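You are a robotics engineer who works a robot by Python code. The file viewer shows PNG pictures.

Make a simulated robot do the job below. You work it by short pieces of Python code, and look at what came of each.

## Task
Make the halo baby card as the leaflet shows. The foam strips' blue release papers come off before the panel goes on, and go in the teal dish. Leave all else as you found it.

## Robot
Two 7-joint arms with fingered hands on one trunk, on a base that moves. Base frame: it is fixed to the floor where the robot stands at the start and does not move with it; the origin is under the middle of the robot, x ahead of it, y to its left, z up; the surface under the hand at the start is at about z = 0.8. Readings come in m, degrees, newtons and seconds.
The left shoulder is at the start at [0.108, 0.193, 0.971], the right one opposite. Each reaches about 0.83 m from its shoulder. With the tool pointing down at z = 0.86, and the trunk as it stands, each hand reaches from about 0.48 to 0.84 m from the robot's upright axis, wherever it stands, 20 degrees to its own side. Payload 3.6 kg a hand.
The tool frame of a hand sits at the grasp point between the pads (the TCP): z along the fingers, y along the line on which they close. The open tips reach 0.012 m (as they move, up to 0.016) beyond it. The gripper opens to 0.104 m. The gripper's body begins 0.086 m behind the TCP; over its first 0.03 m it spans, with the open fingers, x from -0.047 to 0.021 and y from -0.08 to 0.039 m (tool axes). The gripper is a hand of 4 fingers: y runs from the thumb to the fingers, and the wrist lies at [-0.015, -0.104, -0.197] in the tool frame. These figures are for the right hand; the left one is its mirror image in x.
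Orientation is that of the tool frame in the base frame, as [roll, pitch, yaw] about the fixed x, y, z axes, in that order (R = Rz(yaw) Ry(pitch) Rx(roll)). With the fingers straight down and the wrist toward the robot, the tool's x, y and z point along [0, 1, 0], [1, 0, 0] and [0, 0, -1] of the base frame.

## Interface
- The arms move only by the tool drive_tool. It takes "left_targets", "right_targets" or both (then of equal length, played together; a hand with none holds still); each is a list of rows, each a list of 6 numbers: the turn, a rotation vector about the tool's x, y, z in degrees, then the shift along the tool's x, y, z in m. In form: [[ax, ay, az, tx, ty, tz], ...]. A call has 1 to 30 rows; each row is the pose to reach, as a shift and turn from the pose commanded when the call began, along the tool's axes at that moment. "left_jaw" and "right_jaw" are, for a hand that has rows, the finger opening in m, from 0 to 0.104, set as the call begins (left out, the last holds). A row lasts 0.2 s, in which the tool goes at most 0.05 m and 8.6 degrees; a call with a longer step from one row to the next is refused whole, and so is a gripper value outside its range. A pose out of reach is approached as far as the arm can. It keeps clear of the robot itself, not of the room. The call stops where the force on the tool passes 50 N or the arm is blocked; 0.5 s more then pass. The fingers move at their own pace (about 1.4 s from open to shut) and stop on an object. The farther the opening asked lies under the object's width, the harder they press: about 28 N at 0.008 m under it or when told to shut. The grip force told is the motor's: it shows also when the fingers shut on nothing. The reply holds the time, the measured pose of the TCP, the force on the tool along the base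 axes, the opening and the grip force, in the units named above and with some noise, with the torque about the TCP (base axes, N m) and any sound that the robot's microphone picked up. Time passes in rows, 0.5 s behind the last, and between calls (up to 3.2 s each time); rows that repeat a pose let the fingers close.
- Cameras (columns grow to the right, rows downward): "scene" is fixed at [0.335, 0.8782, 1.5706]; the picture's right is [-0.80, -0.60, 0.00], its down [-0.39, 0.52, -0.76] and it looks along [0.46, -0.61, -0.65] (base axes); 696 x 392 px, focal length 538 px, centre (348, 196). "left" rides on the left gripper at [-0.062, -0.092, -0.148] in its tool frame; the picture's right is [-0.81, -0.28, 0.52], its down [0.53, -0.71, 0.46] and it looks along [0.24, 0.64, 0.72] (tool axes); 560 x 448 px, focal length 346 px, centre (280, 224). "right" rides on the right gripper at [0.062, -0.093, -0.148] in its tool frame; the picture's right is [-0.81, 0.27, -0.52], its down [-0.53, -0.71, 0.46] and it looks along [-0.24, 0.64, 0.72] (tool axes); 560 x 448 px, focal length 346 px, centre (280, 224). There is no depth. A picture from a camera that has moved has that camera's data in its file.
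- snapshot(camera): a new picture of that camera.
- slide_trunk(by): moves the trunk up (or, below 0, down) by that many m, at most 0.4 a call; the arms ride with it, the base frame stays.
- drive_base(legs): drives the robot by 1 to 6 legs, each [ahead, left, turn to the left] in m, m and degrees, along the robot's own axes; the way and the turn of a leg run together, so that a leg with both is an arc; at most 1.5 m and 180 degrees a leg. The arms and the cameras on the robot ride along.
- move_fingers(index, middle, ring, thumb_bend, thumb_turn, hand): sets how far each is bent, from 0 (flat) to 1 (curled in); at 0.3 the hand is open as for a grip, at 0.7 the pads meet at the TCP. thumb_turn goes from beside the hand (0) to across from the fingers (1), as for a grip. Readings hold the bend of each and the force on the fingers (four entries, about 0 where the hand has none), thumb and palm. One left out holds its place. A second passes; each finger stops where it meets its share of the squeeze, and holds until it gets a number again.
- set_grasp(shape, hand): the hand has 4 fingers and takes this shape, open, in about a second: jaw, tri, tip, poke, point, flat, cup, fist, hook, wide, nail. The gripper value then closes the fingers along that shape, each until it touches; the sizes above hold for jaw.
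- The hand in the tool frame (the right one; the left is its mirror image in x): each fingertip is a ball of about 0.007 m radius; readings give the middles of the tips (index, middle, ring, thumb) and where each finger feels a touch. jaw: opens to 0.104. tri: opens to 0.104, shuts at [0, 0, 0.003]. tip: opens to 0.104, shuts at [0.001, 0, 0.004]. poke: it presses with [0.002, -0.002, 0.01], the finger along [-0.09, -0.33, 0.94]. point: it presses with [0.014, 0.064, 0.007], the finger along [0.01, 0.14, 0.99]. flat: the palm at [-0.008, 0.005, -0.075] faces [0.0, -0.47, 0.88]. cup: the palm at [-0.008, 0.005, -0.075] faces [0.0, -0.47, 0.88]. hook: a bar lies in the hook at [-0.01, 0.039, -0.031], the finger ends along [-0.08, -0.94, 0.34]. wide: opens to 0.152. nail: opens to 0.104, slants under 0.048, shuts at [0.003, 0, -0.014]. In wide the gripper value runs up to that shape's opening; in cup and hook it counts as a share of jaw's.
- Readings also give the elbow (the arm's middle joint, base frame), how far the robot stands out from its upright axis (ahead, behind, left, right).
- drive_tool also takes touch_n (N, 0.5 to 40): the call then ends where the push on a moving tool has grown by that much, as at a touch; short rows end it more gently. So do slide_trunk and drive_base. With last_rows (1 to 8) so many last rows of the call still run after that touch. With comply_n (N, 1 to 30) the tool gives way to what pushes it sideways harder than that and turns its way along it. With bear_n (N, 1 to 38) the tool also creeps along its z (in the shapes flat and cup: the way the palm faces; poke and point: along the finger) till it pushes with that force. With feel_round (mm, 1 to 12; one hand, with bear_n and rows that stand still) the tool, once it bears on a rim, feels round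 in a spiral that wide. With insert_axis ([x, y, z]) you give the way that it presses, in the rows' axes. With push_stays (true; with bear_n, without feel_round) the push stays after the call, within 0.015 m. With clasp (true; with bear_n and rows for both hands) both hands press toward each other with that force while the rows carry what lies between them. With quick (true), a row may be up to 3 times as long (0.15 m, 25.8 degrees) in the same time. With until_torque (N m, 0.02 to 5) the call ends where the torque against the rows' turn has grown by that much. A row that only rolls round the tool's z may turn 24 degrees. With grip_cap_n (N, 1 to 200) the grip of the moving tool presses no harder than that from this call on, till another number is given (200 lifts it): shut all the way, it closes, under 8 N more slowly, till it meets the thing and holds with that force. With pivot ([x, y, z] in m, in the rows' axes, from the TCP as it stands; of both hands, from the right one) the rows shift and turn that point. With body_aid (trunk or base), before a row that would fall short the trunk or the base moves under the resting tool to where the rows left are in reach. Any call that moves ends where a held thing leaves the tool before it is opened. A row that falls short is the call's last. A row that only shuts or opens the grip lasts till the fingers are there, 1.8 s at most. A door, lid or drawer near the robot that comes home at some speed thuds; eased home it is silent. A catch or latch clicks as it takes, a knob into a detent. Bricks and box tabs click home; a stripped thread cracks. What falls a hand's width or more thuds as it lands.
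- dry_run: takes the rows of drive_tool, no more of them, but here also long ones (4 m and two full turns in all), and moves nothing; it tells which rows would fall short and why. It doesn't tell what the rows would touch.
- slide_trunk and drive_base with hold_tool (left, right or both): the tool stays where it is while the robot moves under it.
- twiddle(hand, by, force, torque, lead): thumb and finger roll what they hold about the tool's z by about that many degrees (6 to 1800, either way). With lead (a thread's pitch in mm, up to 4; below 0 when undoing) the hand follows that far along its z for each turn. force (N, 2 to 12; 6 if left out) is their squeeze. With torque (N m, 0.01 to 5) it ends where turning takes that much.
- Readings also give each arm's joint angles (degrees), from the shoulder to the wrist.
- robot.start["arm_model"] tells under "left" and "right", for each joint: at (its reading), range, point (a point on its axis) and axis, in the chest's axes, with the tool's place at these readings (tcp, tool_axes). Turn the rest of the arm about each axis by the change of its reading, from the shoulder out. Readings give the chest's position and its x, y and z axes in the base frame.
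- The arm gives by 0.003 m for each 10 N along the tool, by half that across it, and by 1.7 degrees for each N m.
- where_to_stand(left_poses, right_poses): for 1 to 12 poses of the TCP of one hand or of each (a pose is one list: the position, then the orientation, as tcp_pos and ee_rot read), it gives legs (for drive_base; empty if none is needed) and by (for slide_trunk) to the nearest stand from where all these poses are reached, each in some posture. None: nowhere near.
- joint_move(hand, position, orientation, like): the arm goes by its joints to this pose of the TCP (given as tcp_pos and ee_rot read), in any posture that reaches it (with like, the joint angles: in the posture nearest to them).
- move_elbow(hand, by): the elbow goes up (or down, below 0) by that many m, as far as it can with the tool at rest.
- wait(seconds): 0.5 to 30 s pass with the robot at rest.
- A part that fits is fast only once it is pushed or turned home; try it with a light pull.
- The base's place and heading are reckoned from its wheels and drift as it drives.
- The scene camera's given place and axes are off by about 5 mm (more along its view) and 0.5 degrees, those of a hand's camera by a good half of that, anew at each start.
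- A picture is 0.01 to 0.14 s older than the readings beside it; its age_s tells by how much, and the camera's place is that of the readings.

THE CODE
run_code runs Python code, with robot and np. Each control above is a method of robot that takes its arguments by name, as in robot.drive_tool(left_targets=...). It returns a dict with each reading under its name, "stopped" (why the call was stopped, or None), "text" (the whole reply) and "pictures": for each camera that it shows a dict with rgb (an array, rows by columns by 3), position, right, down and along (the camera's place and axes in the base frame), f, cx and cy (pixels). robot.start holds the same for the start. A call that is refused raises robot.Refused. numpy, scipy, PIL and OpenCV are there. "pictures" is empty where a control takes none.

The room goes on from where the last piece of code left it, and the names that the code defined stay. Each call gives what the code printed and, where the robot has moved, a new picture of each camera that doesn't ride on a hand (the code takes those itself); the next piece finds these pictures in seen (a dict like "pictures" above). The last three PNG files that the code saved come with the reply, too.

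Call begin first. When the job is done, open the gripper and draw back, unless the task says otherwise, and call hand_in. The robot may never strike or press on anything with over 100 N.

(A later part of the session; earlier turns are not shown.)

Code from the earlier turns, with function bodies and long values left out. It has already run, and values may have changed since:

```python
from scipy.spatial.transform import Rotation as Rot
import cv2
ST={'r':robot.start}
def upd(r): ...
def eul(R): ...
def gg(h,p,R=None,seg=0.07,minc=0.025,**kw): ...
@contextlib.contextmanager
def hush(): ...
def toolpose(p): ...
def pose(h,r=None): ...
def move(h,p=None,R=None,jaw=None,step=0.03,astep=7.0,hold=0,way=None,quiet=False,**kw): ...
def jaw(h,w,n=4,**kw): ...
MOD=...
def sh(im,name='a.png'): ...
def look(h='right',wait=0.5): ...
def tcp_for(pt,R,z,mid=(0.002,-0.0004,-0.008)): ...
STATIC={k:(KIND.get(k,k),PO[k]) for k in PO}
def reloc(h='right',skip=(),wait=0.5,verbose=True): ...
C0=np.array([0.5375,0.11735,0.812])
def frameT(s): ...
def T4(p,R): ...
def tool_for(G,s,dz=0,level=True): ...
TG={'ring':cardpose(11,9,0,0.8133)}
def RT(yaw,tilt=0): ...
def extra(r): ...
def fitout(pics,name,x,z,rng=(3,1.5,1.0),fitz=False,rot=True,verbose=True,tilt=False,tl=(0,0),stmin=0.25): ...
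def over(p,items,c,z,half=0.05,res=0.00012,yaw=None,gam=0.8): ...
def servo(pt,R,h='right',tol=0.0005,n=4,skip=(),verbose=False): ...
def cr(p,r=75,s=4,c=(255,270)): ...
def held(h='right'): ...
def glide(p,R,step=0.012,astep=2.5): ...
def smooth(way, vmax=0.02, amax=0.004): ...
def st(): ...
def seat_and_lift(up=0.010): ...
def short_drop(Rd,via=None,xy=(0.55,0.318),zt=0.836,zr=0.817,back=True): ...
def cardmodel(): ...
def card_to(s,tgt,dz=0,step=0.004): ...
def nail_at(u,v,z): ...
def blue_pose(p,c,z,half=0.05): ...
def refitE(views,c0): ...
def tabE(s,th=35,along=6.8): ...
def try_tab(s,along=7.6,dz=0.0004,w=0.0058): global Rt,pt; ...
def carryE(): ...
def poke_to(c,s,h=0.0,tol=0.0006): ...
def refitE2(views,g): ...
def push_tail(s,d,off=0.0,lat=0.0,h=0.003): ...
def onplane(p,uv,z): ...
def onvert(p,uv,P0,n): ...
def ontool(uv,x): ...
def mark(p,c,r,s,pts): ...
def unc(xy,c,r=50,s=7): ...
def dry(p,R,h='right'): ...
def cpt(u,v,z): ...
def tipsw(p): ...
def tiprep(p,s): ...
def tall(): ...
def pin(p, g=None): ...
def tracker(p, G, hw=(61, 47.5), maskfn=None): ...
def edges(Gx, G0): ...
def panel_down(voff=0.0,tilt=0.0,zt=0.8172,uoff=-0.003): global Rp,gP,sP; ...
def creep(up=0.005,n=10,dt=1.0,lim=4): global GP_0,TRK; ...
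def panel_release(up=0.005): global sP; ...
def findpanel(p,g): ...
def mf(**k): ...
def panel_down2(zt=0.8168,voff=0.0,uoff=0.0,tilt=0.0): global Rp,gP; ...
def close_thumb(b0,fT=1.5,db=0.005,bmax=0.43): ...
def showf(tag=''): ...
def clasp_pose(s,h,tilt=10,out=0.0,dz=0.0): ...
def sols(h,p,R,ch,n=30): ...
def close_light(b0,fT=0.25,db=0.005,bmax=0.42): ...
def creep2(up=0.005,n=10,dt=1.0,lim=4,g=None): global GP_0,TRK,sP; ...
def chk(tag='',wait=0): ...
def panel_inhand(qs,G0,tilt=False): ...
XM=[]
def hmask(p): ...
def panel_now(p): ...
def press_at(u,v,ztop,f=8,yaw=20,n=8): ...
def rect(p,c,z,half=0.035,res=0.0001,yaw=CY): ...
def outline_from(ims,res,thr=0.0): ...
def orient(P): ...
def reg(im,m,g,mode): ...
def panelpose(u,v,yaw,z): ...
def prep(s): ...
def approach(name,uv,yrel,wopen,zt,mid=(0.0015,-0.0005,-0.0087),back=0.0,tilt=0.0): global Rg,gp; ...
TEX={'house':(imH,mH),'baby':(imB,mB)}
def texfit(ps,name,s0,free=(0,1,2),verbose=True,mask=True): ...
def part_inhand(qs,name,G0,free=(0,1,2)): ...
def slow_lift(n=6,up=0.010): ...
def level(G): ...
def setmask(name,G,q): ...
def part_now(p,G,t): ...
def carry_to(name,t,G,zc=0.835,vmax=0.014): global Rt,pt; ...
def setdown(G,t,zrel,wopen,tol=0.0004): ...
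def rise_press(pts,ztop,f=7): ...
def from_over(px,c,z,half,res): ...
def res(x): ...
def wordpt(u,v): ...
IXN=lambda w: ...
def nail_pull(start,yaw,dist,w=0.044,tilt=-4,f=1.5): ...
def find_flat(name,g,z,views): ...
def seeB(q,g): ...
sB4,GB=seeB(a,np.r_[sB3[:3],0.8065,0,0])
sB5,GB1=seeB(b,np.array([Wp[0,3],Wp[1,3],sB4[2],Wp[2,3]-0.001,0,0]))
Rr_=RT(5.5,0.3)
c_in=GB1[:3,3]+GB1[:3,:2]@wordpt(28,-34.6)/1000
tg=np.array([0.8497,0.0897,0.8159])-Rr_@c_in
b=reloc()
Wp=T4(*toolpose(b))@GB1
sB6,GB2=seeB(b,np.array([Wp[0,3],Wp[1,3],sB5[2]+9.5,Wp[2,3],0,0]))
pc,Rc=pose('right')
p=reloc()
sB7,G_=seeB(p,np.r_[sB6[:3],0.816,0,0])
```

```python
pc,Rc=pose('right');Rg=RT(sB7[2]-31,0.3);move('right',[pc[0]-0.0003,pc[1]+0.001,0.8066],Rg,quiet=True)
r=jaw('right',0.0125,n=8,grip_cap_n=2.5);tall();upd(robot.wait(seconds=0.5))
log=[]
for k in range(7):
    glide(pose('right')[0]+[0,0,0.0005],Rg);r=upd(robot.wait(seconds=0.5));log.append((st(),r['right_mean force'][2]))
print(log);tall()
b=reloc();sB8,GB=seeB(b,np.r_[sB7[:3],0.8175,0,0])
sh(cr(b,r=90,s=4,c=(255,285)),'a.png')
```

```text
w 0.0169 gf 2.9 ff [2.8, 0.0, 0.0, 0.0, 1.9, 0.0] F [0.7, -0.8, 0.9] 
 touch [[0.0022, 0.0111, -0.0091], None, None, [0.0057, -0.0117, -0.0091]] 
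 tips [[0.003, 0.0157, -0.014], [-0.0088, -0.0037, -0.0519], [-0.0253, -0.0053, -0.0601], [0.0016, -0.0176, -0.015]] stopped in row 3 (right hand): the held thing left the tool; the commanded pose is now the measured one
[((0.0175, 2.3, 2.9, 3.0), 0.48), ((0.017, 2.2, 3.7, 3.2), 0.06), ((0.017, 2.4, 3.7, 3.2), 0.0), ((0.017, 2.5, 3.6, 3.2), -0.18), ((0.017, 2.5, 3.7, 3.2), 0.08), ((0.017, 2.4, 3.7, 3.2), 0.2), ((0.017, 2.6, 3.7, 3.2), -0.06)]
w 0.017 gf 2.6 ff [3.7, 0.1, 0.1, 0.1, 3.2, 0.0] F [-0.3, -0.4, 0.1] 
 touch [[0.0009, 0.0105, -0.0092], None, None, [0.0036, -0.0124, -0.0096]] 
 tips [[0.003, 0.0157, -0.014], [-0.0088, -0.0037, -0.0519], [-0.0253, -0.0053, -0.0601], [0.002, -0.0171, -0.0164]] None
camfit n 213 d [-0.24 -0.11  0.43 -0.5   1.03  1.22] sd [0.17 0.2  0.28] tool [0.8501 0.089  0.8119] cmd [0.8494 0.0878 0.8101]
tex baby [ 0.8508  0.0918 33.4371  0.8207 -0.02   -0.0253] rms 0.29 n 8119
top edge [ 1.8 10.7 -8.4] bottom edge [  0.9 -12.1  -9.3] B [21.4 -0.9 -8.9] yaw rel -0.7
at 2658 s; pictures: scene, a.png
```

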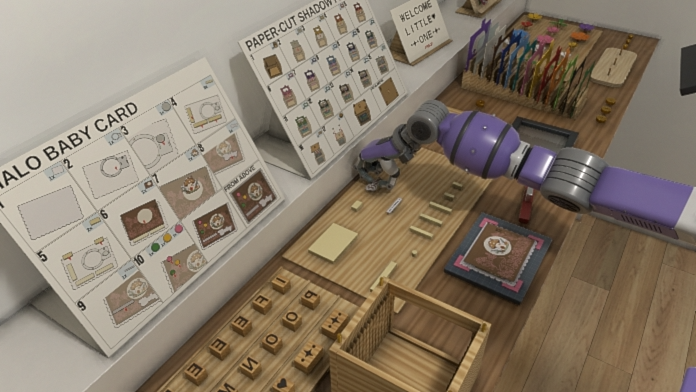

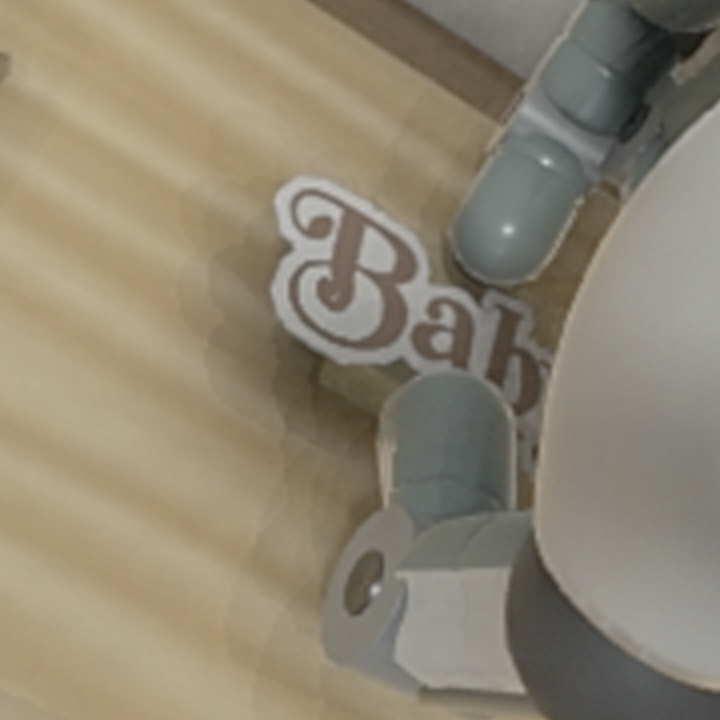

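```python
pc,Rc=pose('right');G_0=GB.copy()
def chkB(tag):
    q=look(wait=0.5);Wp=T4(*toolpose(q))@G_0;print(tag,st(),end=' ')
    with hush(): s=texfit([q],'baby',[Wp[0,3],Wp[1,3],np.degrees(np.arctan2(Wp[1,1],Wp[0,1])),Wp[2,3],Wp[2,0],Wp[2,1]],(0,1,2,3,4,5))
    G=np.linalg.inv(T4(*toolpose(q)))@frameT(s);print((G[:3,3]*1000).round(1),Rot.from_matrix(G_0[:3,:3].T@G[:3,:3]).as_rotvec(degrees=True).round(1));return G
for d in ([-0.006,0.008,0.002],[0.003,-0.008,0.002],[-0.004,0,0.006],[0,0,0.001]):
    smooth([(pc+d,Rc)],vmax=0.012);G=chkB(str(d))
```

```text
[-0.006, 0.008, 0.002] (0.017, 2.0, 3.9, 3.3) [ 2.8  0.9 -8.8] [0.1 0.1 0.2]
[0.003, -0.008, 0.002] (0.017, 2.8, 3.9, 3.5) [ 2.8  0.8 -8.8] [0.2 0.1 0.1]
[-0.004, 0, 0.006] (0.017, 2.4, 4.1, 3.6) [ 2.8  0.8 -8.8] [0.2 0.  0. ]
[0, 0, 0.001] (0.017, 3.1, 4.3, 3.6) [ 2.8  0.9 -8.8] [0.2 0.1 0. ]
at 2665 s; pictures: scene
```

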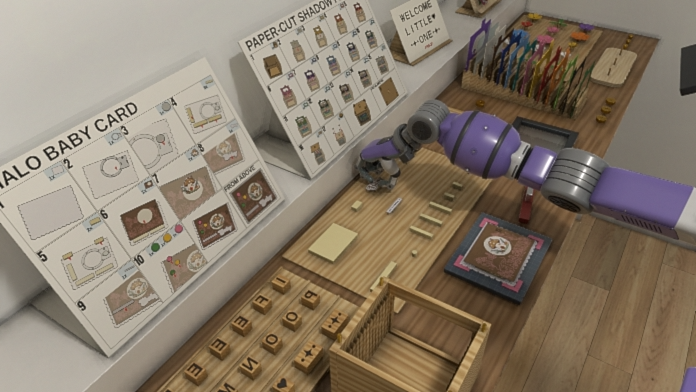

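```python
GB=level(G);pc,Rc=pose('right')
pt,Rt=tool_for(GB,TG['baby']);y=eul(Rt)[2]-90;Rt=RT(y,-1.0);pt=TG['baby'][[0,1,3]]-Rt@GB[:3,3];print(pt,y)
smooth([(np.array([0.83,0.07,0.826]),Rc),(np.array([0.78,0.045,0.828]),Rc),(np.array([0.66,0.04,0.828]),Rt)],vmax=0.011);G=chkB('mid')
assert held()
smooth([(np.array([0.52,0.045,0.828]),Rt),(pt+[0,0,0.012],Rt)],vmax=0.011);G=chkB('over')
q=look(wait=0);GB=G;setmask('baby',GB,q)
p=reloc();part_now(p,GB,'baby');W=T4(*toolpose(p))@GB;print('tilt',np.degrees(W[2,:2]))
sh(over(p,[('baby',TG['baby']+[0,0,0,0.012]),STATIC['panel']],TG['baby'],0.8176,half=0.06,res=0.00014),'a.png')
```

```text
[0.5054 0.0831 0.8098] 1.89973121660897
mid (0.0163, 2.4, 6.1, 5.3) [ 3.1  1.1 -8.2] [ 2.6 -0.7 -1.7]
over (0.0164, 2.9, 5.3, 4.5) [ 2.5  1.5 -7.7] [ 1.8 -0.4 -0.2]
camfit n 1104 d [-0.56 -0.38  1.39 -2.23 -0.12  0.65] sd [0.1  0.18 0.26] tool [0.5038 0.0821 0.8214] cmd [0.5052 0.0831 0.8217]
u 29.8 v -34.2 yaw 27.9 top 0.8290 | off mm [-1.06 -1.32] yaw -0.13
tilt [-1.5308 -0.8001]
at 2678 s; pictures: scene, a.png
```

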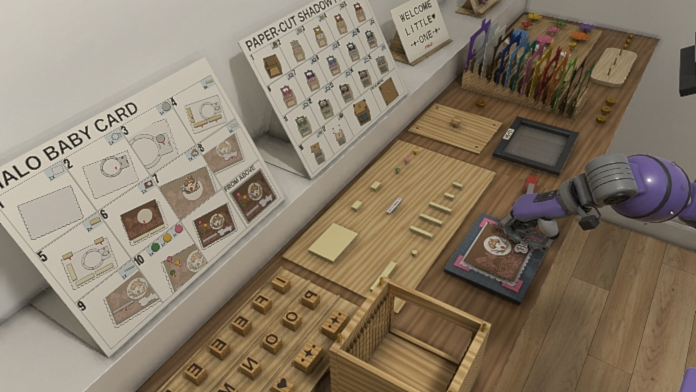

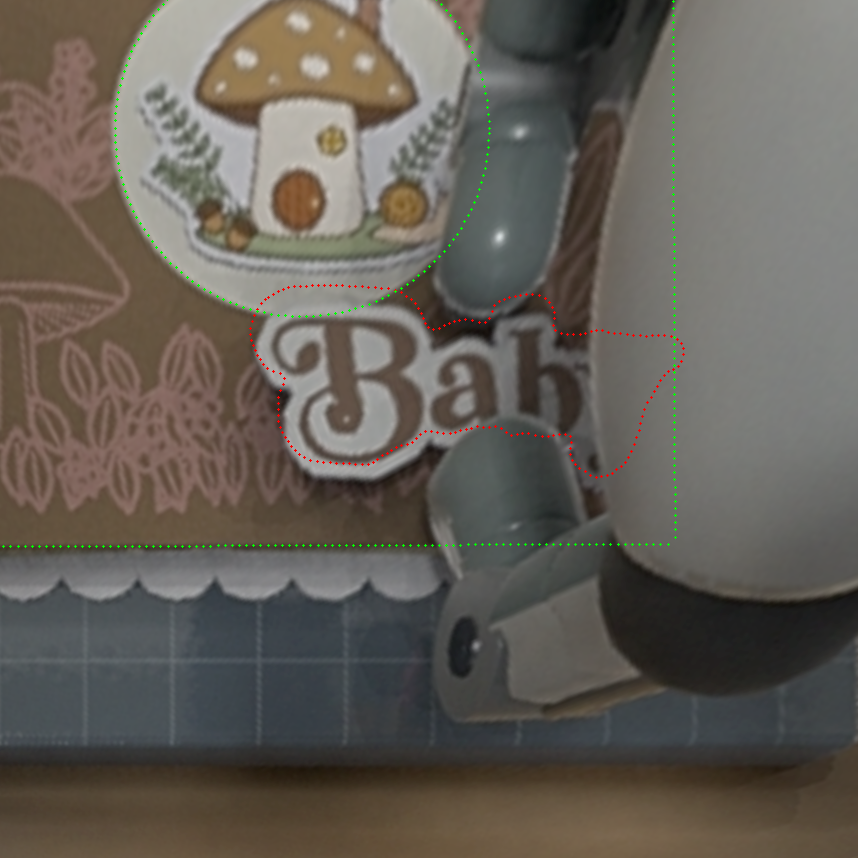

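```python
Rt=RT(y+0.1,0.0);pt=TG['baby'][[0,1,3]]-Rt@GB[:3,3]
p=servo(pt+[0,0,0.004],Rt,n=3);print(st())
Wp=T4(*toolpose(p))@GB;s=texfit([p],'baby',[Wp[0,3],Wp[1,3],np.degrees(np.arctan2(Wp[1,1],Wp[0,1])),Wp[2,3],Wp[2,0],Wp[2,1]],(0,1,2,3,4,5),mask=False) if False else None
XMs=list(XM);XM[:]=[];s=texfit([p],'baby',[Wp[0,3],Wp[1,3],np.degrees(np.arctan2(Wp[1,1],Wp[0,1])),Wp[2,3],Wp[2,0],Wp[2,1]],(0,1,2,3,4,5));XM[:]=XMs
GB=np.linalg.inv(T4(*toolpose(p)))@frameT(s);print((GB[:3,3]*1000).round(1));pt=TG['baby'][[0,1,3]]-Rt@GB[:3,3]
assert held()
q=setdown(GB,'baby',0.8126,0.024)
XM[:]=[]
if q is not None:
    p=reloc(verbose=False);s=texfit([p],'baby',TG['baby']);print(prep(s));tall()
    sh(over(p,[('baby',TG['baby']),STATIC['panel']],TG['baby'],0.8186,half=0.05,res=0.00012),'a.png')
```

```text
servo err mm [0.09 0.09 0.4 ] its 1
(0.0164, 2.6, 5.4, 4.6)
tex baby [ 0.5065  0.086  32.2589  0.823  -0.0146 -0.0022] rms 0.32 n 8191
[ 2.5  1.5 -7.6]
z 0.8145 [0.11, -0.43, -0.26] [5.4, 0.0, 0.0, 0.0, 4.5, 0.0] [[0.0011, 0.0105, -0.0095], None, None, [0.0046, -0.0122, -0.009]]
z 0.8137 [-0.07, 0.08, 0.13] [5.4, 0.1, 0.0, 0.0, 4.4, 0.0] [[0.0009, 0.0105, -0.0091], None, None, [0.0046, -0.0113, -0.0092]]
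z 0.8129 [0.62, 0.12, -0.27] [5.4, 0.0, 0.0, 0.0, 4.5, 0.0] [[0.0011, 0.01, -0.0081], None, None, [0.0051, -0.0127, -0.0088]]
u 28.8 v -33.4 yaw 28.0 top 0.8214 | off mm [-0.42 -0.22] yaw 0.00
u 28.8 v -33.5 yaw 28.0 top 0.8215 | off mm [-0.48 -0.21] yaw 0.00
u 28.1 v -32.4 yaw 28.0 top 0.8212 | off mm [0.56 0.54] yaw 0.01
u 29.6 v -32.9 yaw 28.0 top 0.8215 | off mm [ 0.17 -1.02] yaw 0.04
tool z 0.8138
at 2687 s; pictures: scene
```

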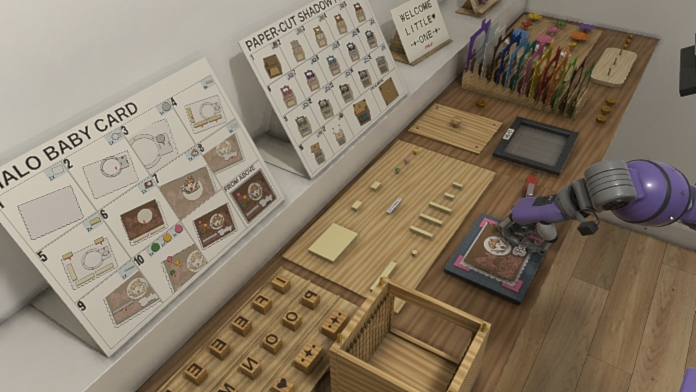

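```python
def finish_set(name,G,t,zrel,wopen,tol=0.0007,n=8):
    for k in range(n):
        p=reloc(verbose=False);d,dy=part_now(p,G,t);dz=toolpose(p)[0][2]-zrel
        if np.abs(d).max()<tol and dz<0.0007:
            r=jaw('right',wopen,n=6);print('opened',st(),extra(r)[1:]);return True
        pc,Rc=pose('right');r=move('right',pc-0.5*d-[0,0,np.clip(0.6*dz,-0.0005,0.0006)],Rt,quiet=True)
    return False
setmask('baby',GB,look(wait=0));print(st())
ok=finish_set('baby',GB,'baby',0.8126,0.024)
if ok:
    XM[:]=[];p=reloc(verbose=False);s=texfit([p],'baby',TG['baby']);print(prep(s));tall()
    sh(over(p,[('baby',TG['baby']),STATIC['panel']],TG['baby'],0.8186,half=0.05,res=0.00012),'a.png')
```

```text
(0.0164, 2.3, 5.4, 4.5)
u 28.1 v -32.4 yaw 28.0 top 0.8212 | off mm [0.54 0.55] yaw 0.02
u 28.1 v -32.5 yaw 28.0 top 0.8202 | off mm [0.47 0.5 ] yaw 0.00
opened (0.0243, 0.1, 0.1, 0.1) []
tex baby [ 0.5062  0.0868 32.633   0.8186  0.      0.    ] rms 0.33 n 9122
u 27.8 v -33.1 yaw 28.4
w 0.0243 gf 0.1 ff [0.1, 0.1, 0.0, 0.0, 0.1, 0.1] F [0.6, 0.5, -0.5] 
 touch None 
 tips [[0.003, 0.019, -0.0142], [-0.0089, -0.0046, -0.0476], [-0.0254, -0.0074, -0.0541], [0.0017, -0.0202, -0.0144]] None
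at 2691 s; pictures: scene, a.png
```

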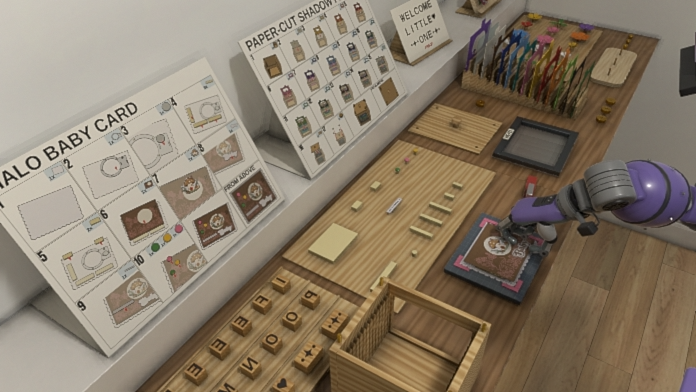

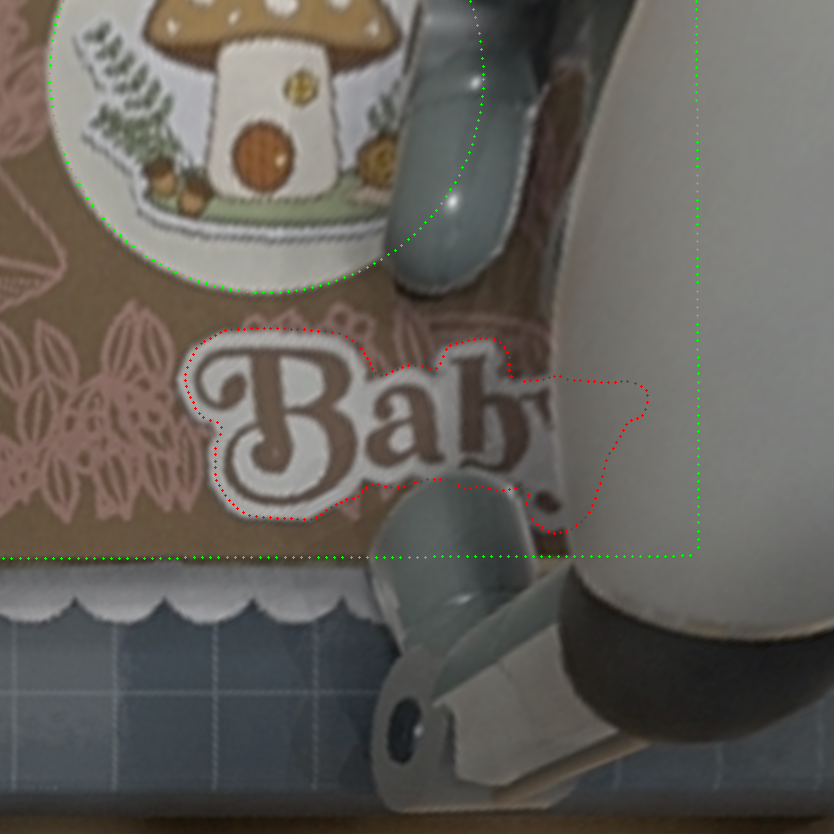

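```python
STATIC['baby']=('baby',s[:4])
p=rise_press([(14,-34),(38,-34)],0.8186)
with hush(): assert gg('right',[0.53,0.04,0.865],RT(10),seg=0.1)
p=reloc();sBf=texfit([p],'baby',STATIC['baby'][1]);print(prep(sBf));STATIC['baby']=('baby',sBf[:4])
sh(over(p,[('baby',TG['baby']),('sent',TG['sent'])],C0,0.8183,half=0.085,res=0.0002),'a.png')
print(MOD['sent'][:,:2].min(0),MOD['sent'][:,:2].max(0))
VS=[]
for pp,RR in [([0.785,0.075,0.845],RT(0)),([0.79,0.07,0.845],RT(30))]:
    with hush(): assert gg('right',pp,RR,seg=0.1)
    VS.append(reloc())
sS=fitout(VS,'sent',STATIC['sent'][1][:3],0.8161);STATIC['sent']=('sent',sS)
sh(np.hstack([over(q,[('sent',sS)],sS,0.8161,half=0.04,res=0.00012) for q in VS]),'b.png')
```

```text
(14, -34) z 0.8306 F [-0.8, 0.7, 6.1] [-0.46, 0.14, 5.61] None []
(38, -34) z 0.8294 F [-1.4, -0.5, 7.8] [-0.78, -0.6, 6.72] None []
camfit n 1360 d [ 2.1  -1.8  -1.61 -1.69  0.11 -0.29] sd [0.13 0.22 0.15] tool [0.5738 0.076  0.8623] cmd [0.5752 0.0753 0.8641]
camfit n 1718 d [ 1.33 -0.56  1.18 -1.31  1.08  0.46] sd [0.13 0.22 0.18] tool [0.5296 0.0399 0.8649] cmd [0.5302 0.0401 0.8651]
tex baby [ 0.5064  0.0868 32.7966  0.8186  0.      0.    ] rms 0.23 n 12191
u 27.7 v -32.9 yaw 28.5
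[-26.85  -4.3 ] [26.85  4.3 ]
camfit n 118 d [ 0.23  0.13  0.21 -0.76  1.53 -0.01] sd [0.45 0.3  0.8 ] tool [0.7841 0.0758 0.8453] cmd [0.7848 0.0748 0.8452]
camfit n 172 d [ 0.01 -0.06  0.44  0.04  0.8   0.18] sd [0.26 0.31 0.33] tool [0.7903 0.0697 0.8457] cmd [0.79  0.07  0.845]
fit sent [0.7775 0.1244 4.0183 0.8161] n 236 med 0.03
at 2722 s; pictures: scene, a.png, b.png
```

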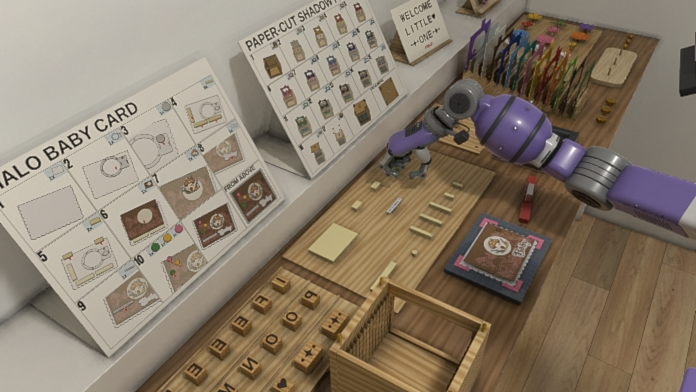

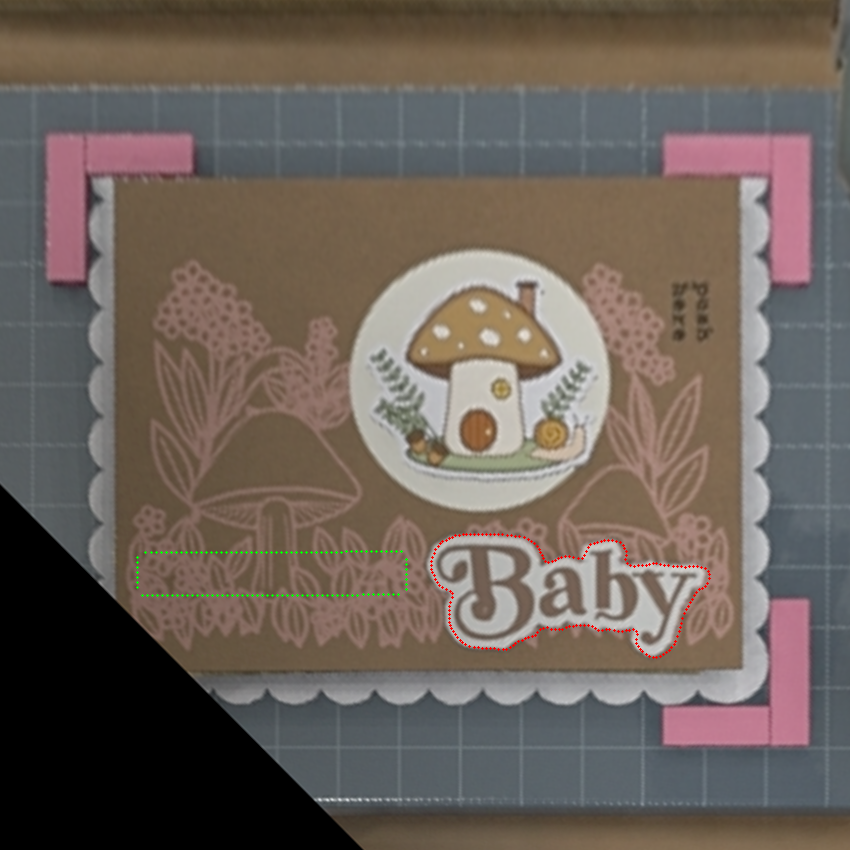

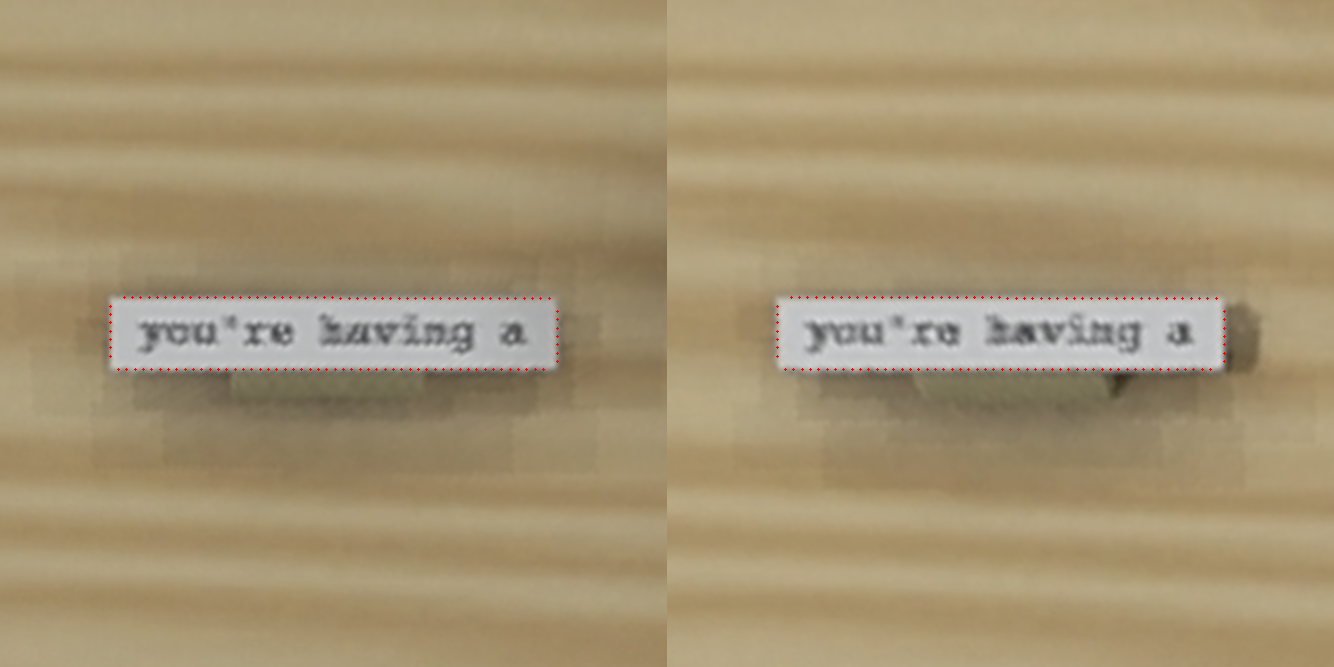

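```python
imS=np.mean([rect(q,sS,0.8161,res=0.00014,yaw=sS[2]) for q in VS],0).astype(np.float32)
yy,xx=np.mgrid[:imS.shape[0],:imS.shape[1]];mS=(np.abs(xx-250)*0.14<26.85)&(np.abs(yy-250)*0.14<4.3);TEX['sent']=(imS,mS)
p=approach('sent',(0,0),0,0.014,0.8068,mid=(0.003,-0.0012,-0.0087))
sh(cr(p,r=90,s=5,c=(255,280)),'a.png')
```

```text
servo err mm [ 0.    0.18 -0.26] its 0
servo err mm [-0.72  0.13  0.17] its 3
w 0.0136 gf 0.0 ff [0.0, 0.0, 0.0, 0.0, 0.0, 0.0] F [-0.5, 0.2, 1.0] 
 touch None 
 tips [[0.0029, 0.0142, -0.0139], [-0.009, -0.0043, -0.0467], [-0.0256, -0.0063, -0.0554], [0.0031, -0.0153, -0.0155]] None
[[-0.1, 14.7, 4.7], [-0.3, -14.8, 6.4]]
at 2735 s; pictures: scene, a.png
```

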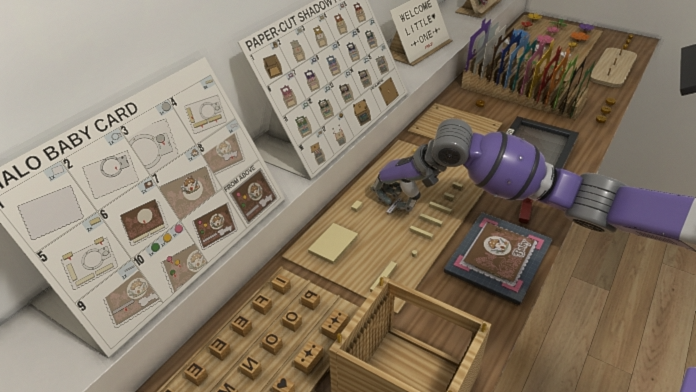

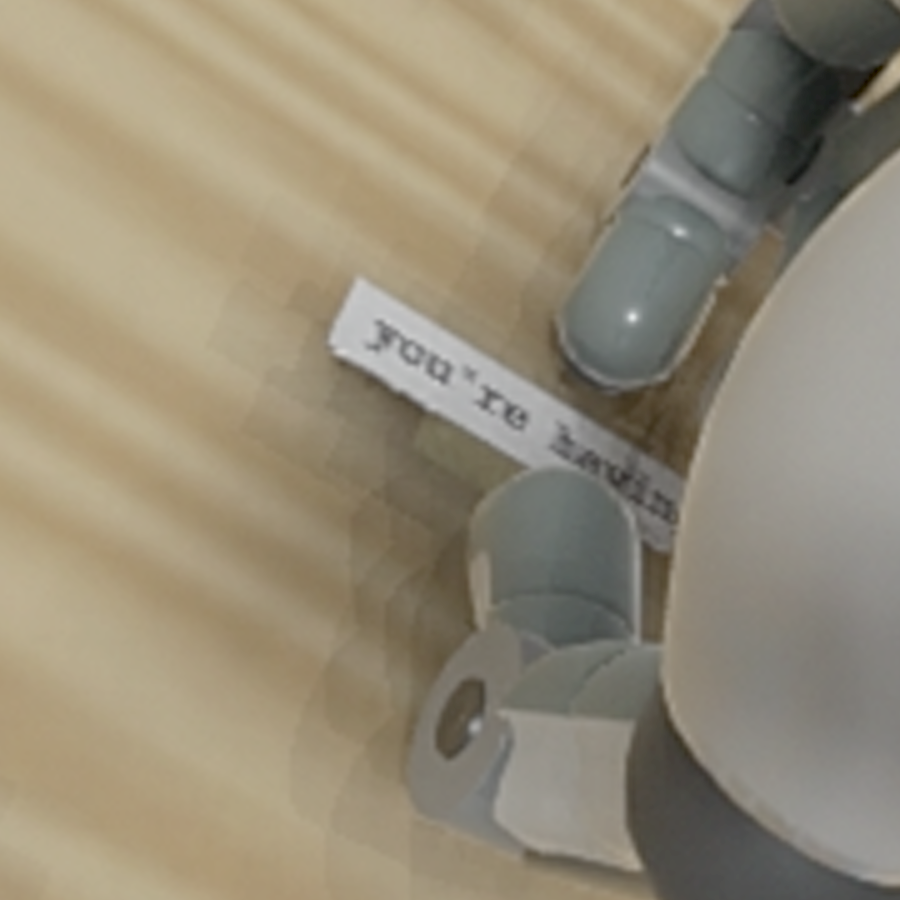

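```python
pc,Rc=pose('right');move('right',[pc[0],pc[1],0.8066],Rg,quiet=True)
sS0=STATIC.pop('sent')[1]
def chkP(name,G_0,tag='',wait=0.5,free=(0,1,2,3,4,5)):
    XMs=list(XM);XM[:]=[]
    q=look(wait=wait);Wp=T4(*toolpose(q))@G_0
    with hush(): s=texfit([q],name,[Wp[0,3],Wp[1,3],np.degrees(np.arctan2(Wp[1,1],Wp[0,1])),Wp[2,3],Wp[2,0],Wp[2,1]],free)
    XM[:]=XMs
    G=np.linalg.inv(T4(*toolpose(q)))@frameT(s);print(tag,st(),(G[:3,3]*1000).round(1),'yaw rel %.1f'%(s[2]-eul(toolpose(q)[1])[2]+90),'tilt',np.degrees(s[4:]).round(1),ST['r'].get('right_touch'));return G,q
GS=np.linalg.inv(T4(*pose('right')))@frameT(sS0)
r=jaw('right',0.0,n=8,grip_cap_n=2);tall()
GS,a=chkP('sent',GS,'closed')
log=[]
for k in range(7):
    glide(pose('right')[0]+[0,0,0.0005],Rg);r=upd(robot.wait(seconds=0.5));log.append((st(),r['right_mean force'][2]))
print(log)
GS,b=chkP('sent',GS,'lifted');tall()
sh(np.hstack([cr(a,r=75,s=5,c=(250,275)),cr(b,r=75,s=5,c=(250,275))]),'a.png')
```

```text
w 0.0046 gf 1.5 ff [2.1, 0.0, 0.0, 0.1, 0.0, 0.0] F [2.2, -0.3, 0.7] 
 touch [[0.0042, 0.0032, -0.0102], None, None, None] 
 tips [[0.004, 0.0081, -0.0137], [-0.0093, -0.0038, -0.0509], [-0.0255, -0.007, -0.059], [0.0033, -0.0111, -0.0151]] None
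closed (0.0046, 1.9, 2.0, 0.2) [ 2.2 -0.1 -7.6] yaw rel -0.3 tilt [ 0.  -0.6] [[0.004, 0.0041, -0.0098], None, None, None]
right pos [0.7765, 0.1284, 0.8071] rot [179.8, -0.2, 94.5] F [0.7, -0.4, 2.0] w 0.0036 gf 2.1 ff [2.7, 0.0, 0.0, 0.1, 0.6, 0.1] el [0.4161, 0.0042, 0.9222] stop stopped in row 1 (right hand): the held thing left the tool; the commanded pose is now the measured one
[((0.0046, 1.9, 2.0, 0.0), 0.61), ((0.0052, 1.6, 3.0, 0.0), 0.72), ((0.0028, 2.1, 2.1, 0.5), 0.87), ((0.0028, 2.5, 2.1, 0.6), 0.43), ((0.0028, 1.9, 2.1, 0.6), 0.75), ((0.0027, 2.0, 1.7, 1.3), -0.3), ((0.0013, 2.1, 0.0, 0.0), 0.19)]
lifted (0.0002, 1.5, 0.0, 0.1) [ 2.7  2.5 -4. ] yaw rel -4.8 tilt [ 0.1 -1.2] None
w 0.0002 gf 1.5 ff [0.0, 0.0, 0.0, 0.0, 0.1, 0.1] F [-0.3, 0.0, 0.3] 
 touch None 
 tips [[0.0045, 0.0047, -0.0139], [-0.0096, -0.0043, -0.0519], [-0.0255, -0.007, -0.059], [0.0028, -0.01, -0.0162]] None
at 2747 s; pictures: scene, a.png
```

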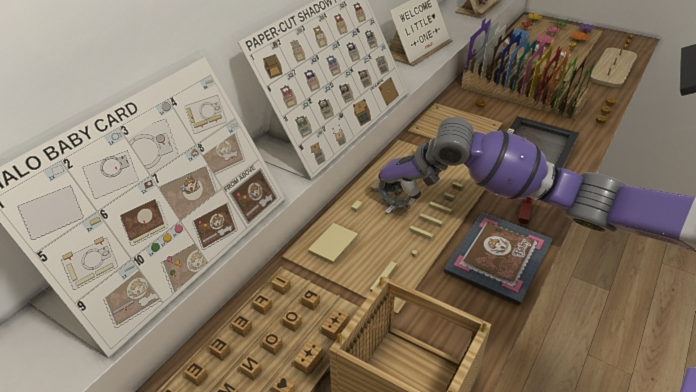

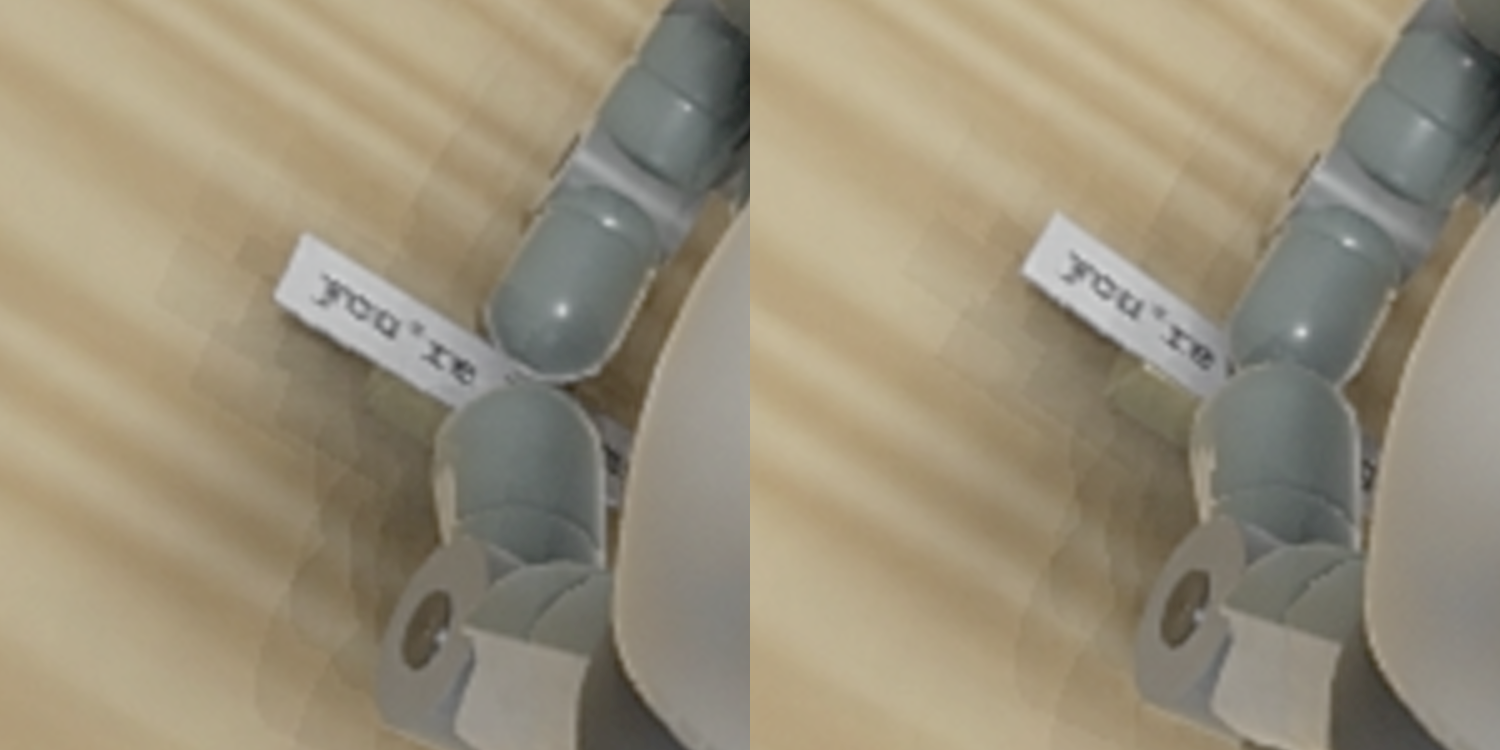

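```python
jaw('right',0.016,n=4,grip_cap_n=200)
pc,Rc=pose('right');move('right',pc+[0,0,0.02],Rg,step=0.005,quiet=True)
VS=[]
for pp,RR in [([0.79,0.07,0.845],RT(30)),([0.785,0.085,0.84],RT(5))]:
    with hush(): assert gg('right',pp,RR,seg=0.1)
    VS.append(reloc())
sS=texfit(VS,'sent',[0.7795,0.1244,-0.5,0.8161]);print(texfit(VS,'sent',sS,(0,1,2,3,4,5)))
STATIC['sent']=('sent',sS[:4])
sh(np.hstack([over(q,[('sent',sS),('sent',sS0)],sS,0.8161,half=0.04,res=0.00012) for q in VS]),'b.png')
```

```text
camfit n 50 d [ 0.11  0.18 -0.02 -0.39  0.15 -0.58] sd [0.73 0.57 0.77] tool [0.7912 0.0708 0.8443] cmd [0.7904 0.0701 0.8448]
camfit n 17 d [ 0.21  0.15  0.04 -0.24  0.51 -0.72] sd [0.77 0.85 0.81] tool [0.7839 0.0844 0.8416] cmd [0.785 0.085 0.84 ]
tex sent [ 0.78    0.125  -5.9243  0.8161  0.      0.    ] rms 0.41 n 12738
tex sent [ 0.7802  0.125  -6.5591  0.8158  0.0266 -0.0662] rms 0.38 n 12738
[ 0.7802  0.125  -6.5591  0.8158  0.0266 -0.0662]
at 2759 s; pictures: scene, b.png
```

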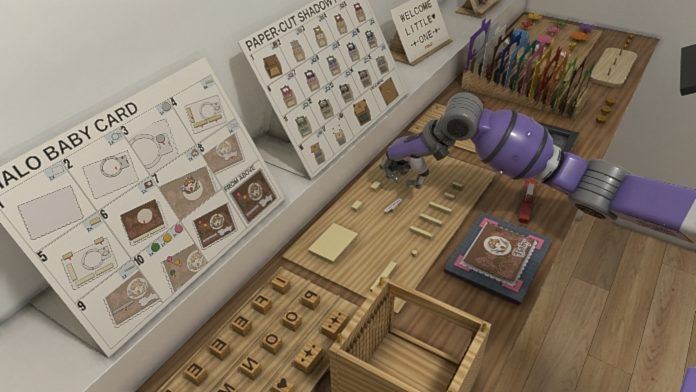

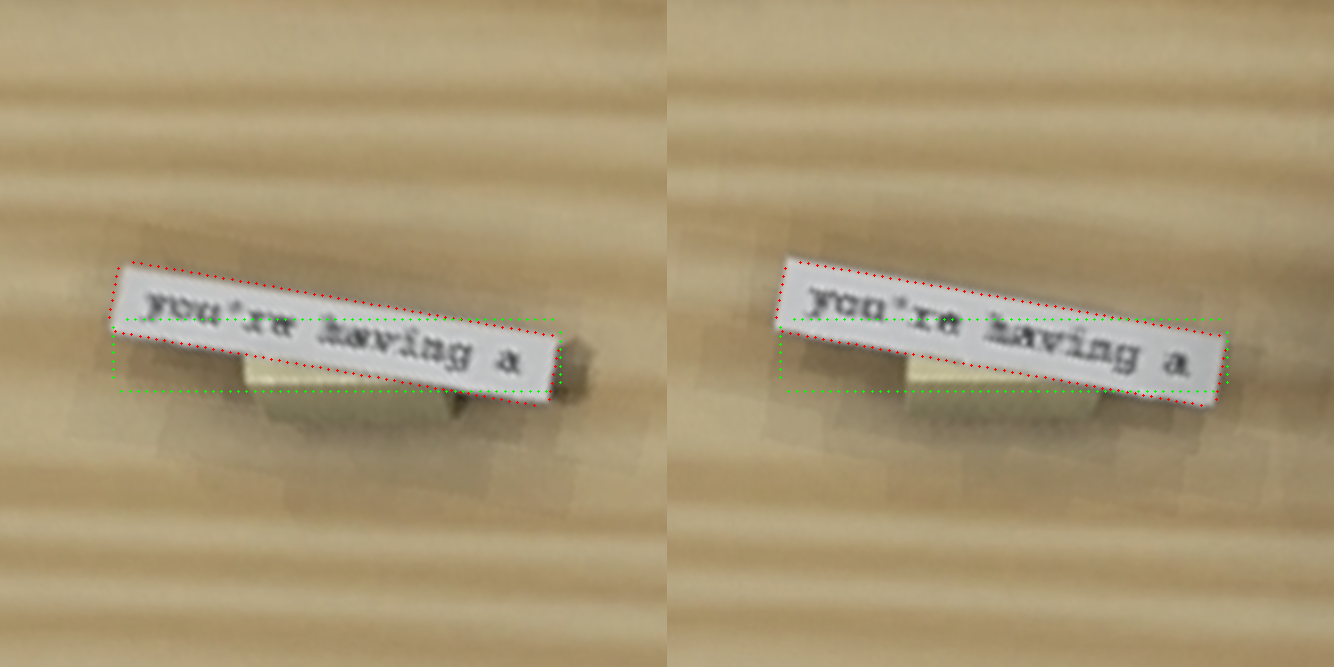

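```python
Rg=RT(0.0,3.0);c=np.array([0.7780,0.1247,0]);gp=tcp_for(c,Rg,0.8070,(0.003,-0.002,-0.0087))
jaw('right',0.020,n=4,grip_cap_n=200)
with hush(): assert gg('right',gp+[0,0,0.02],Rg,seg=0.1)
p=servo(gp+[0,0,0.011],Rg)
for dz in (0.006,0.003,0.001): move('right',gp+[0,0,dz],Rg,step=0.003,quiet=True)
p=servo(gp,Rg,tol=0.0004,n=5);print(tiprep(p,sS0)[[0,3]].tolist())
STATIC.pop('sent');GS=np.linalg.inv(T4(*toolpose(p)))@frameT(sS[:4]);ims=[cr(p,r=75,s=4,c=(250,275))]
for w in (0.011,0.007):
    jaw('right',w,n=5,grip_cap_n=3);GS,a=chkP('sent',GS,str(w));ims.append(cr(a,r=75,s=4,c=(250,275)))
sh(np.hstack(ims),'a.png')
```

```text
servo err mm [-0.48 -0.56  0.17] its 3
servo err mm [ 0.06 -0.33  0.34] its 2
[[0.8, 20.0, 6.2], [-0.4, -15.9, 5.2]]
0.011 (0.0111, 0.1, 0.0, 0.0) [ 2.7  1.2 -6.6] yaw rel -6.8 tilt [-0.  -0.3] None
0.007 (0.0086, 0.0, 0.0, 0.0) [ 2.8  1.1 -6.9] yaw rel -7.0 tilt [ 0.2 -0.2] None
at 2774 s; pictures: scene, a.png
```

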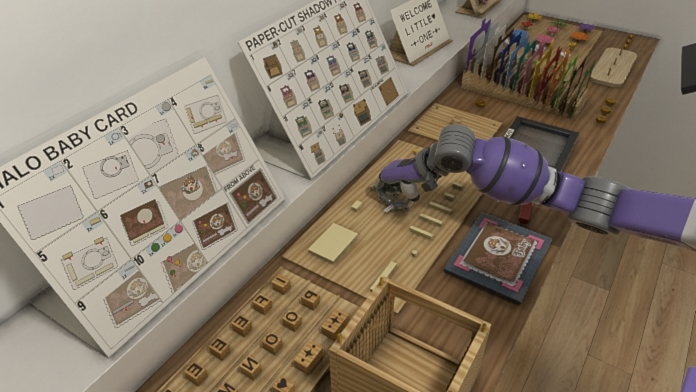

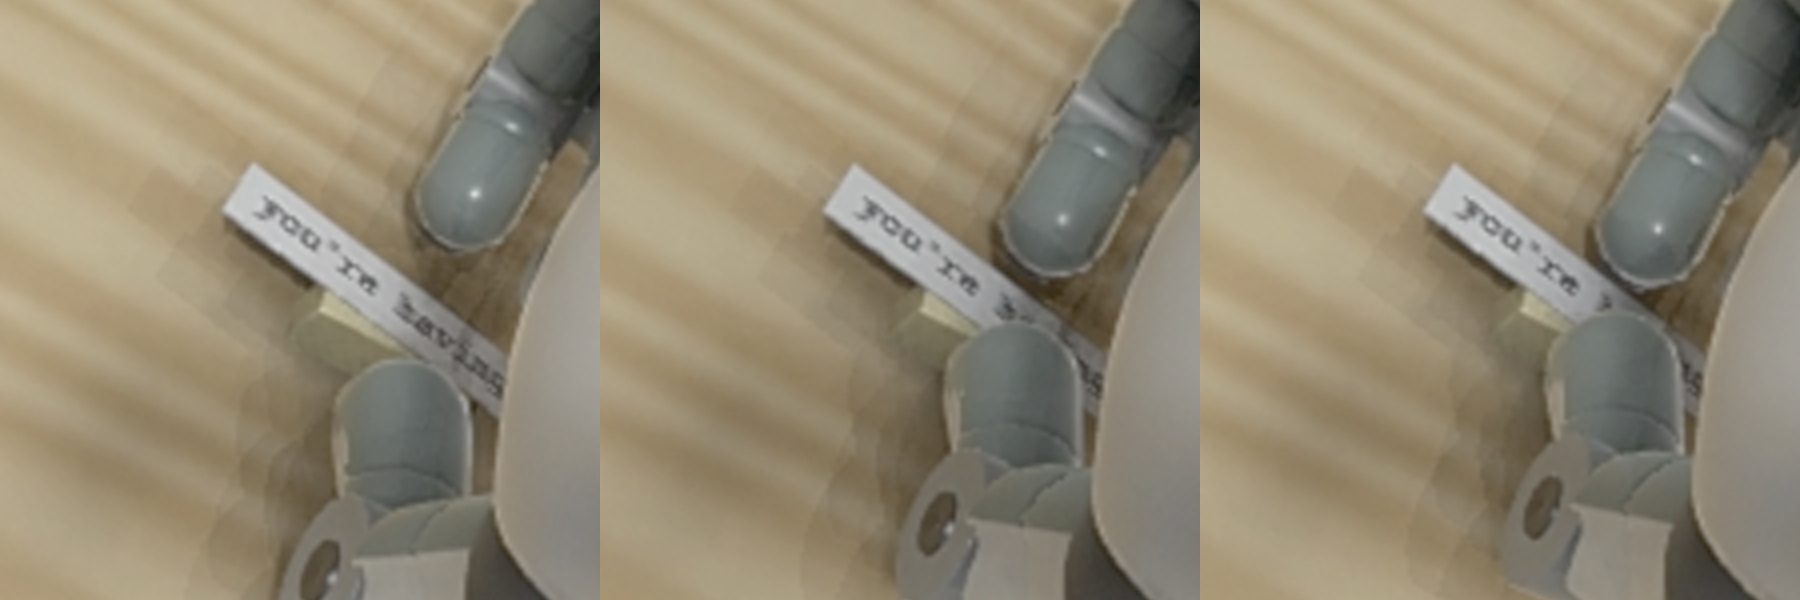

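```python
pc,Rc=pose('right');move('right',pc+[0,0,-0.0004],Rg,quiet=True)
ims=[]
for w in (0.0035,0.0):
    jaw('right',w,n=6,grip_cap_n=3.5);GS,a=chkP('sent',GS,str(w),free=(0,1,2,4,5));tall();ims.append(cr(a,r=75,s=5,c=(250,275)))
sh(np.hstack(ims),'a.png')
```

```text
0.0035 (0.0054, 3.8, 1.2, 2.9) [ 2.3  1.5 -6.8] yaw rel -7.8 tilt [1.1 0.9] [[0.0019, 0.0027, -0.0091], None, None, [-0.0011, -0.0052, -0.0078]]
w 0.0054 gf 3.8 ff [1.2, 0.1, 0.0, 0.1, 2.9, 0.1] F [-2.3, -0.4, 0.5] 
 touch [[0.0019, 0.0027, -0.0091], None, None, [-0.0011, -0.0052, -0.0078]] 
 tips [[0.0034, 0.0089, -0.0127], [-0.0073, -0.0045, -0.0533], [-0.0249, -0.0058, -0.0616], [0.0016, -0.0106, -0.0146]] None
0.0 (0.0054, 4.1, 1.2, 2.9) [ 2.3  1.5 -6.8] yaw rel -7.9 tilt [1.2 1.1] [[0.0018, 0.003, -0.0093], None, None, [-0.0005, -0.0049, -0.0087]]
w 0.0054 gf 4.1 ff [1.2, 0.1, 0.0, 0.0, 2.9, 0.0] F [-0.8, 0.2, 1.4] 
 touch [[0.0018, 0.003, -0.0093], None, None, [-0.0005, -0.0049, -0.0087]] 
 tips [[0.0034, 0.0089, -0.0127], [-0.0073, -0.0045, -0.0533], [-0.0249, -0.0058, -0.0616], [0.0016, -0.0106, -0.0146]] None
at 2779 s; pictures: scene, a.png
```

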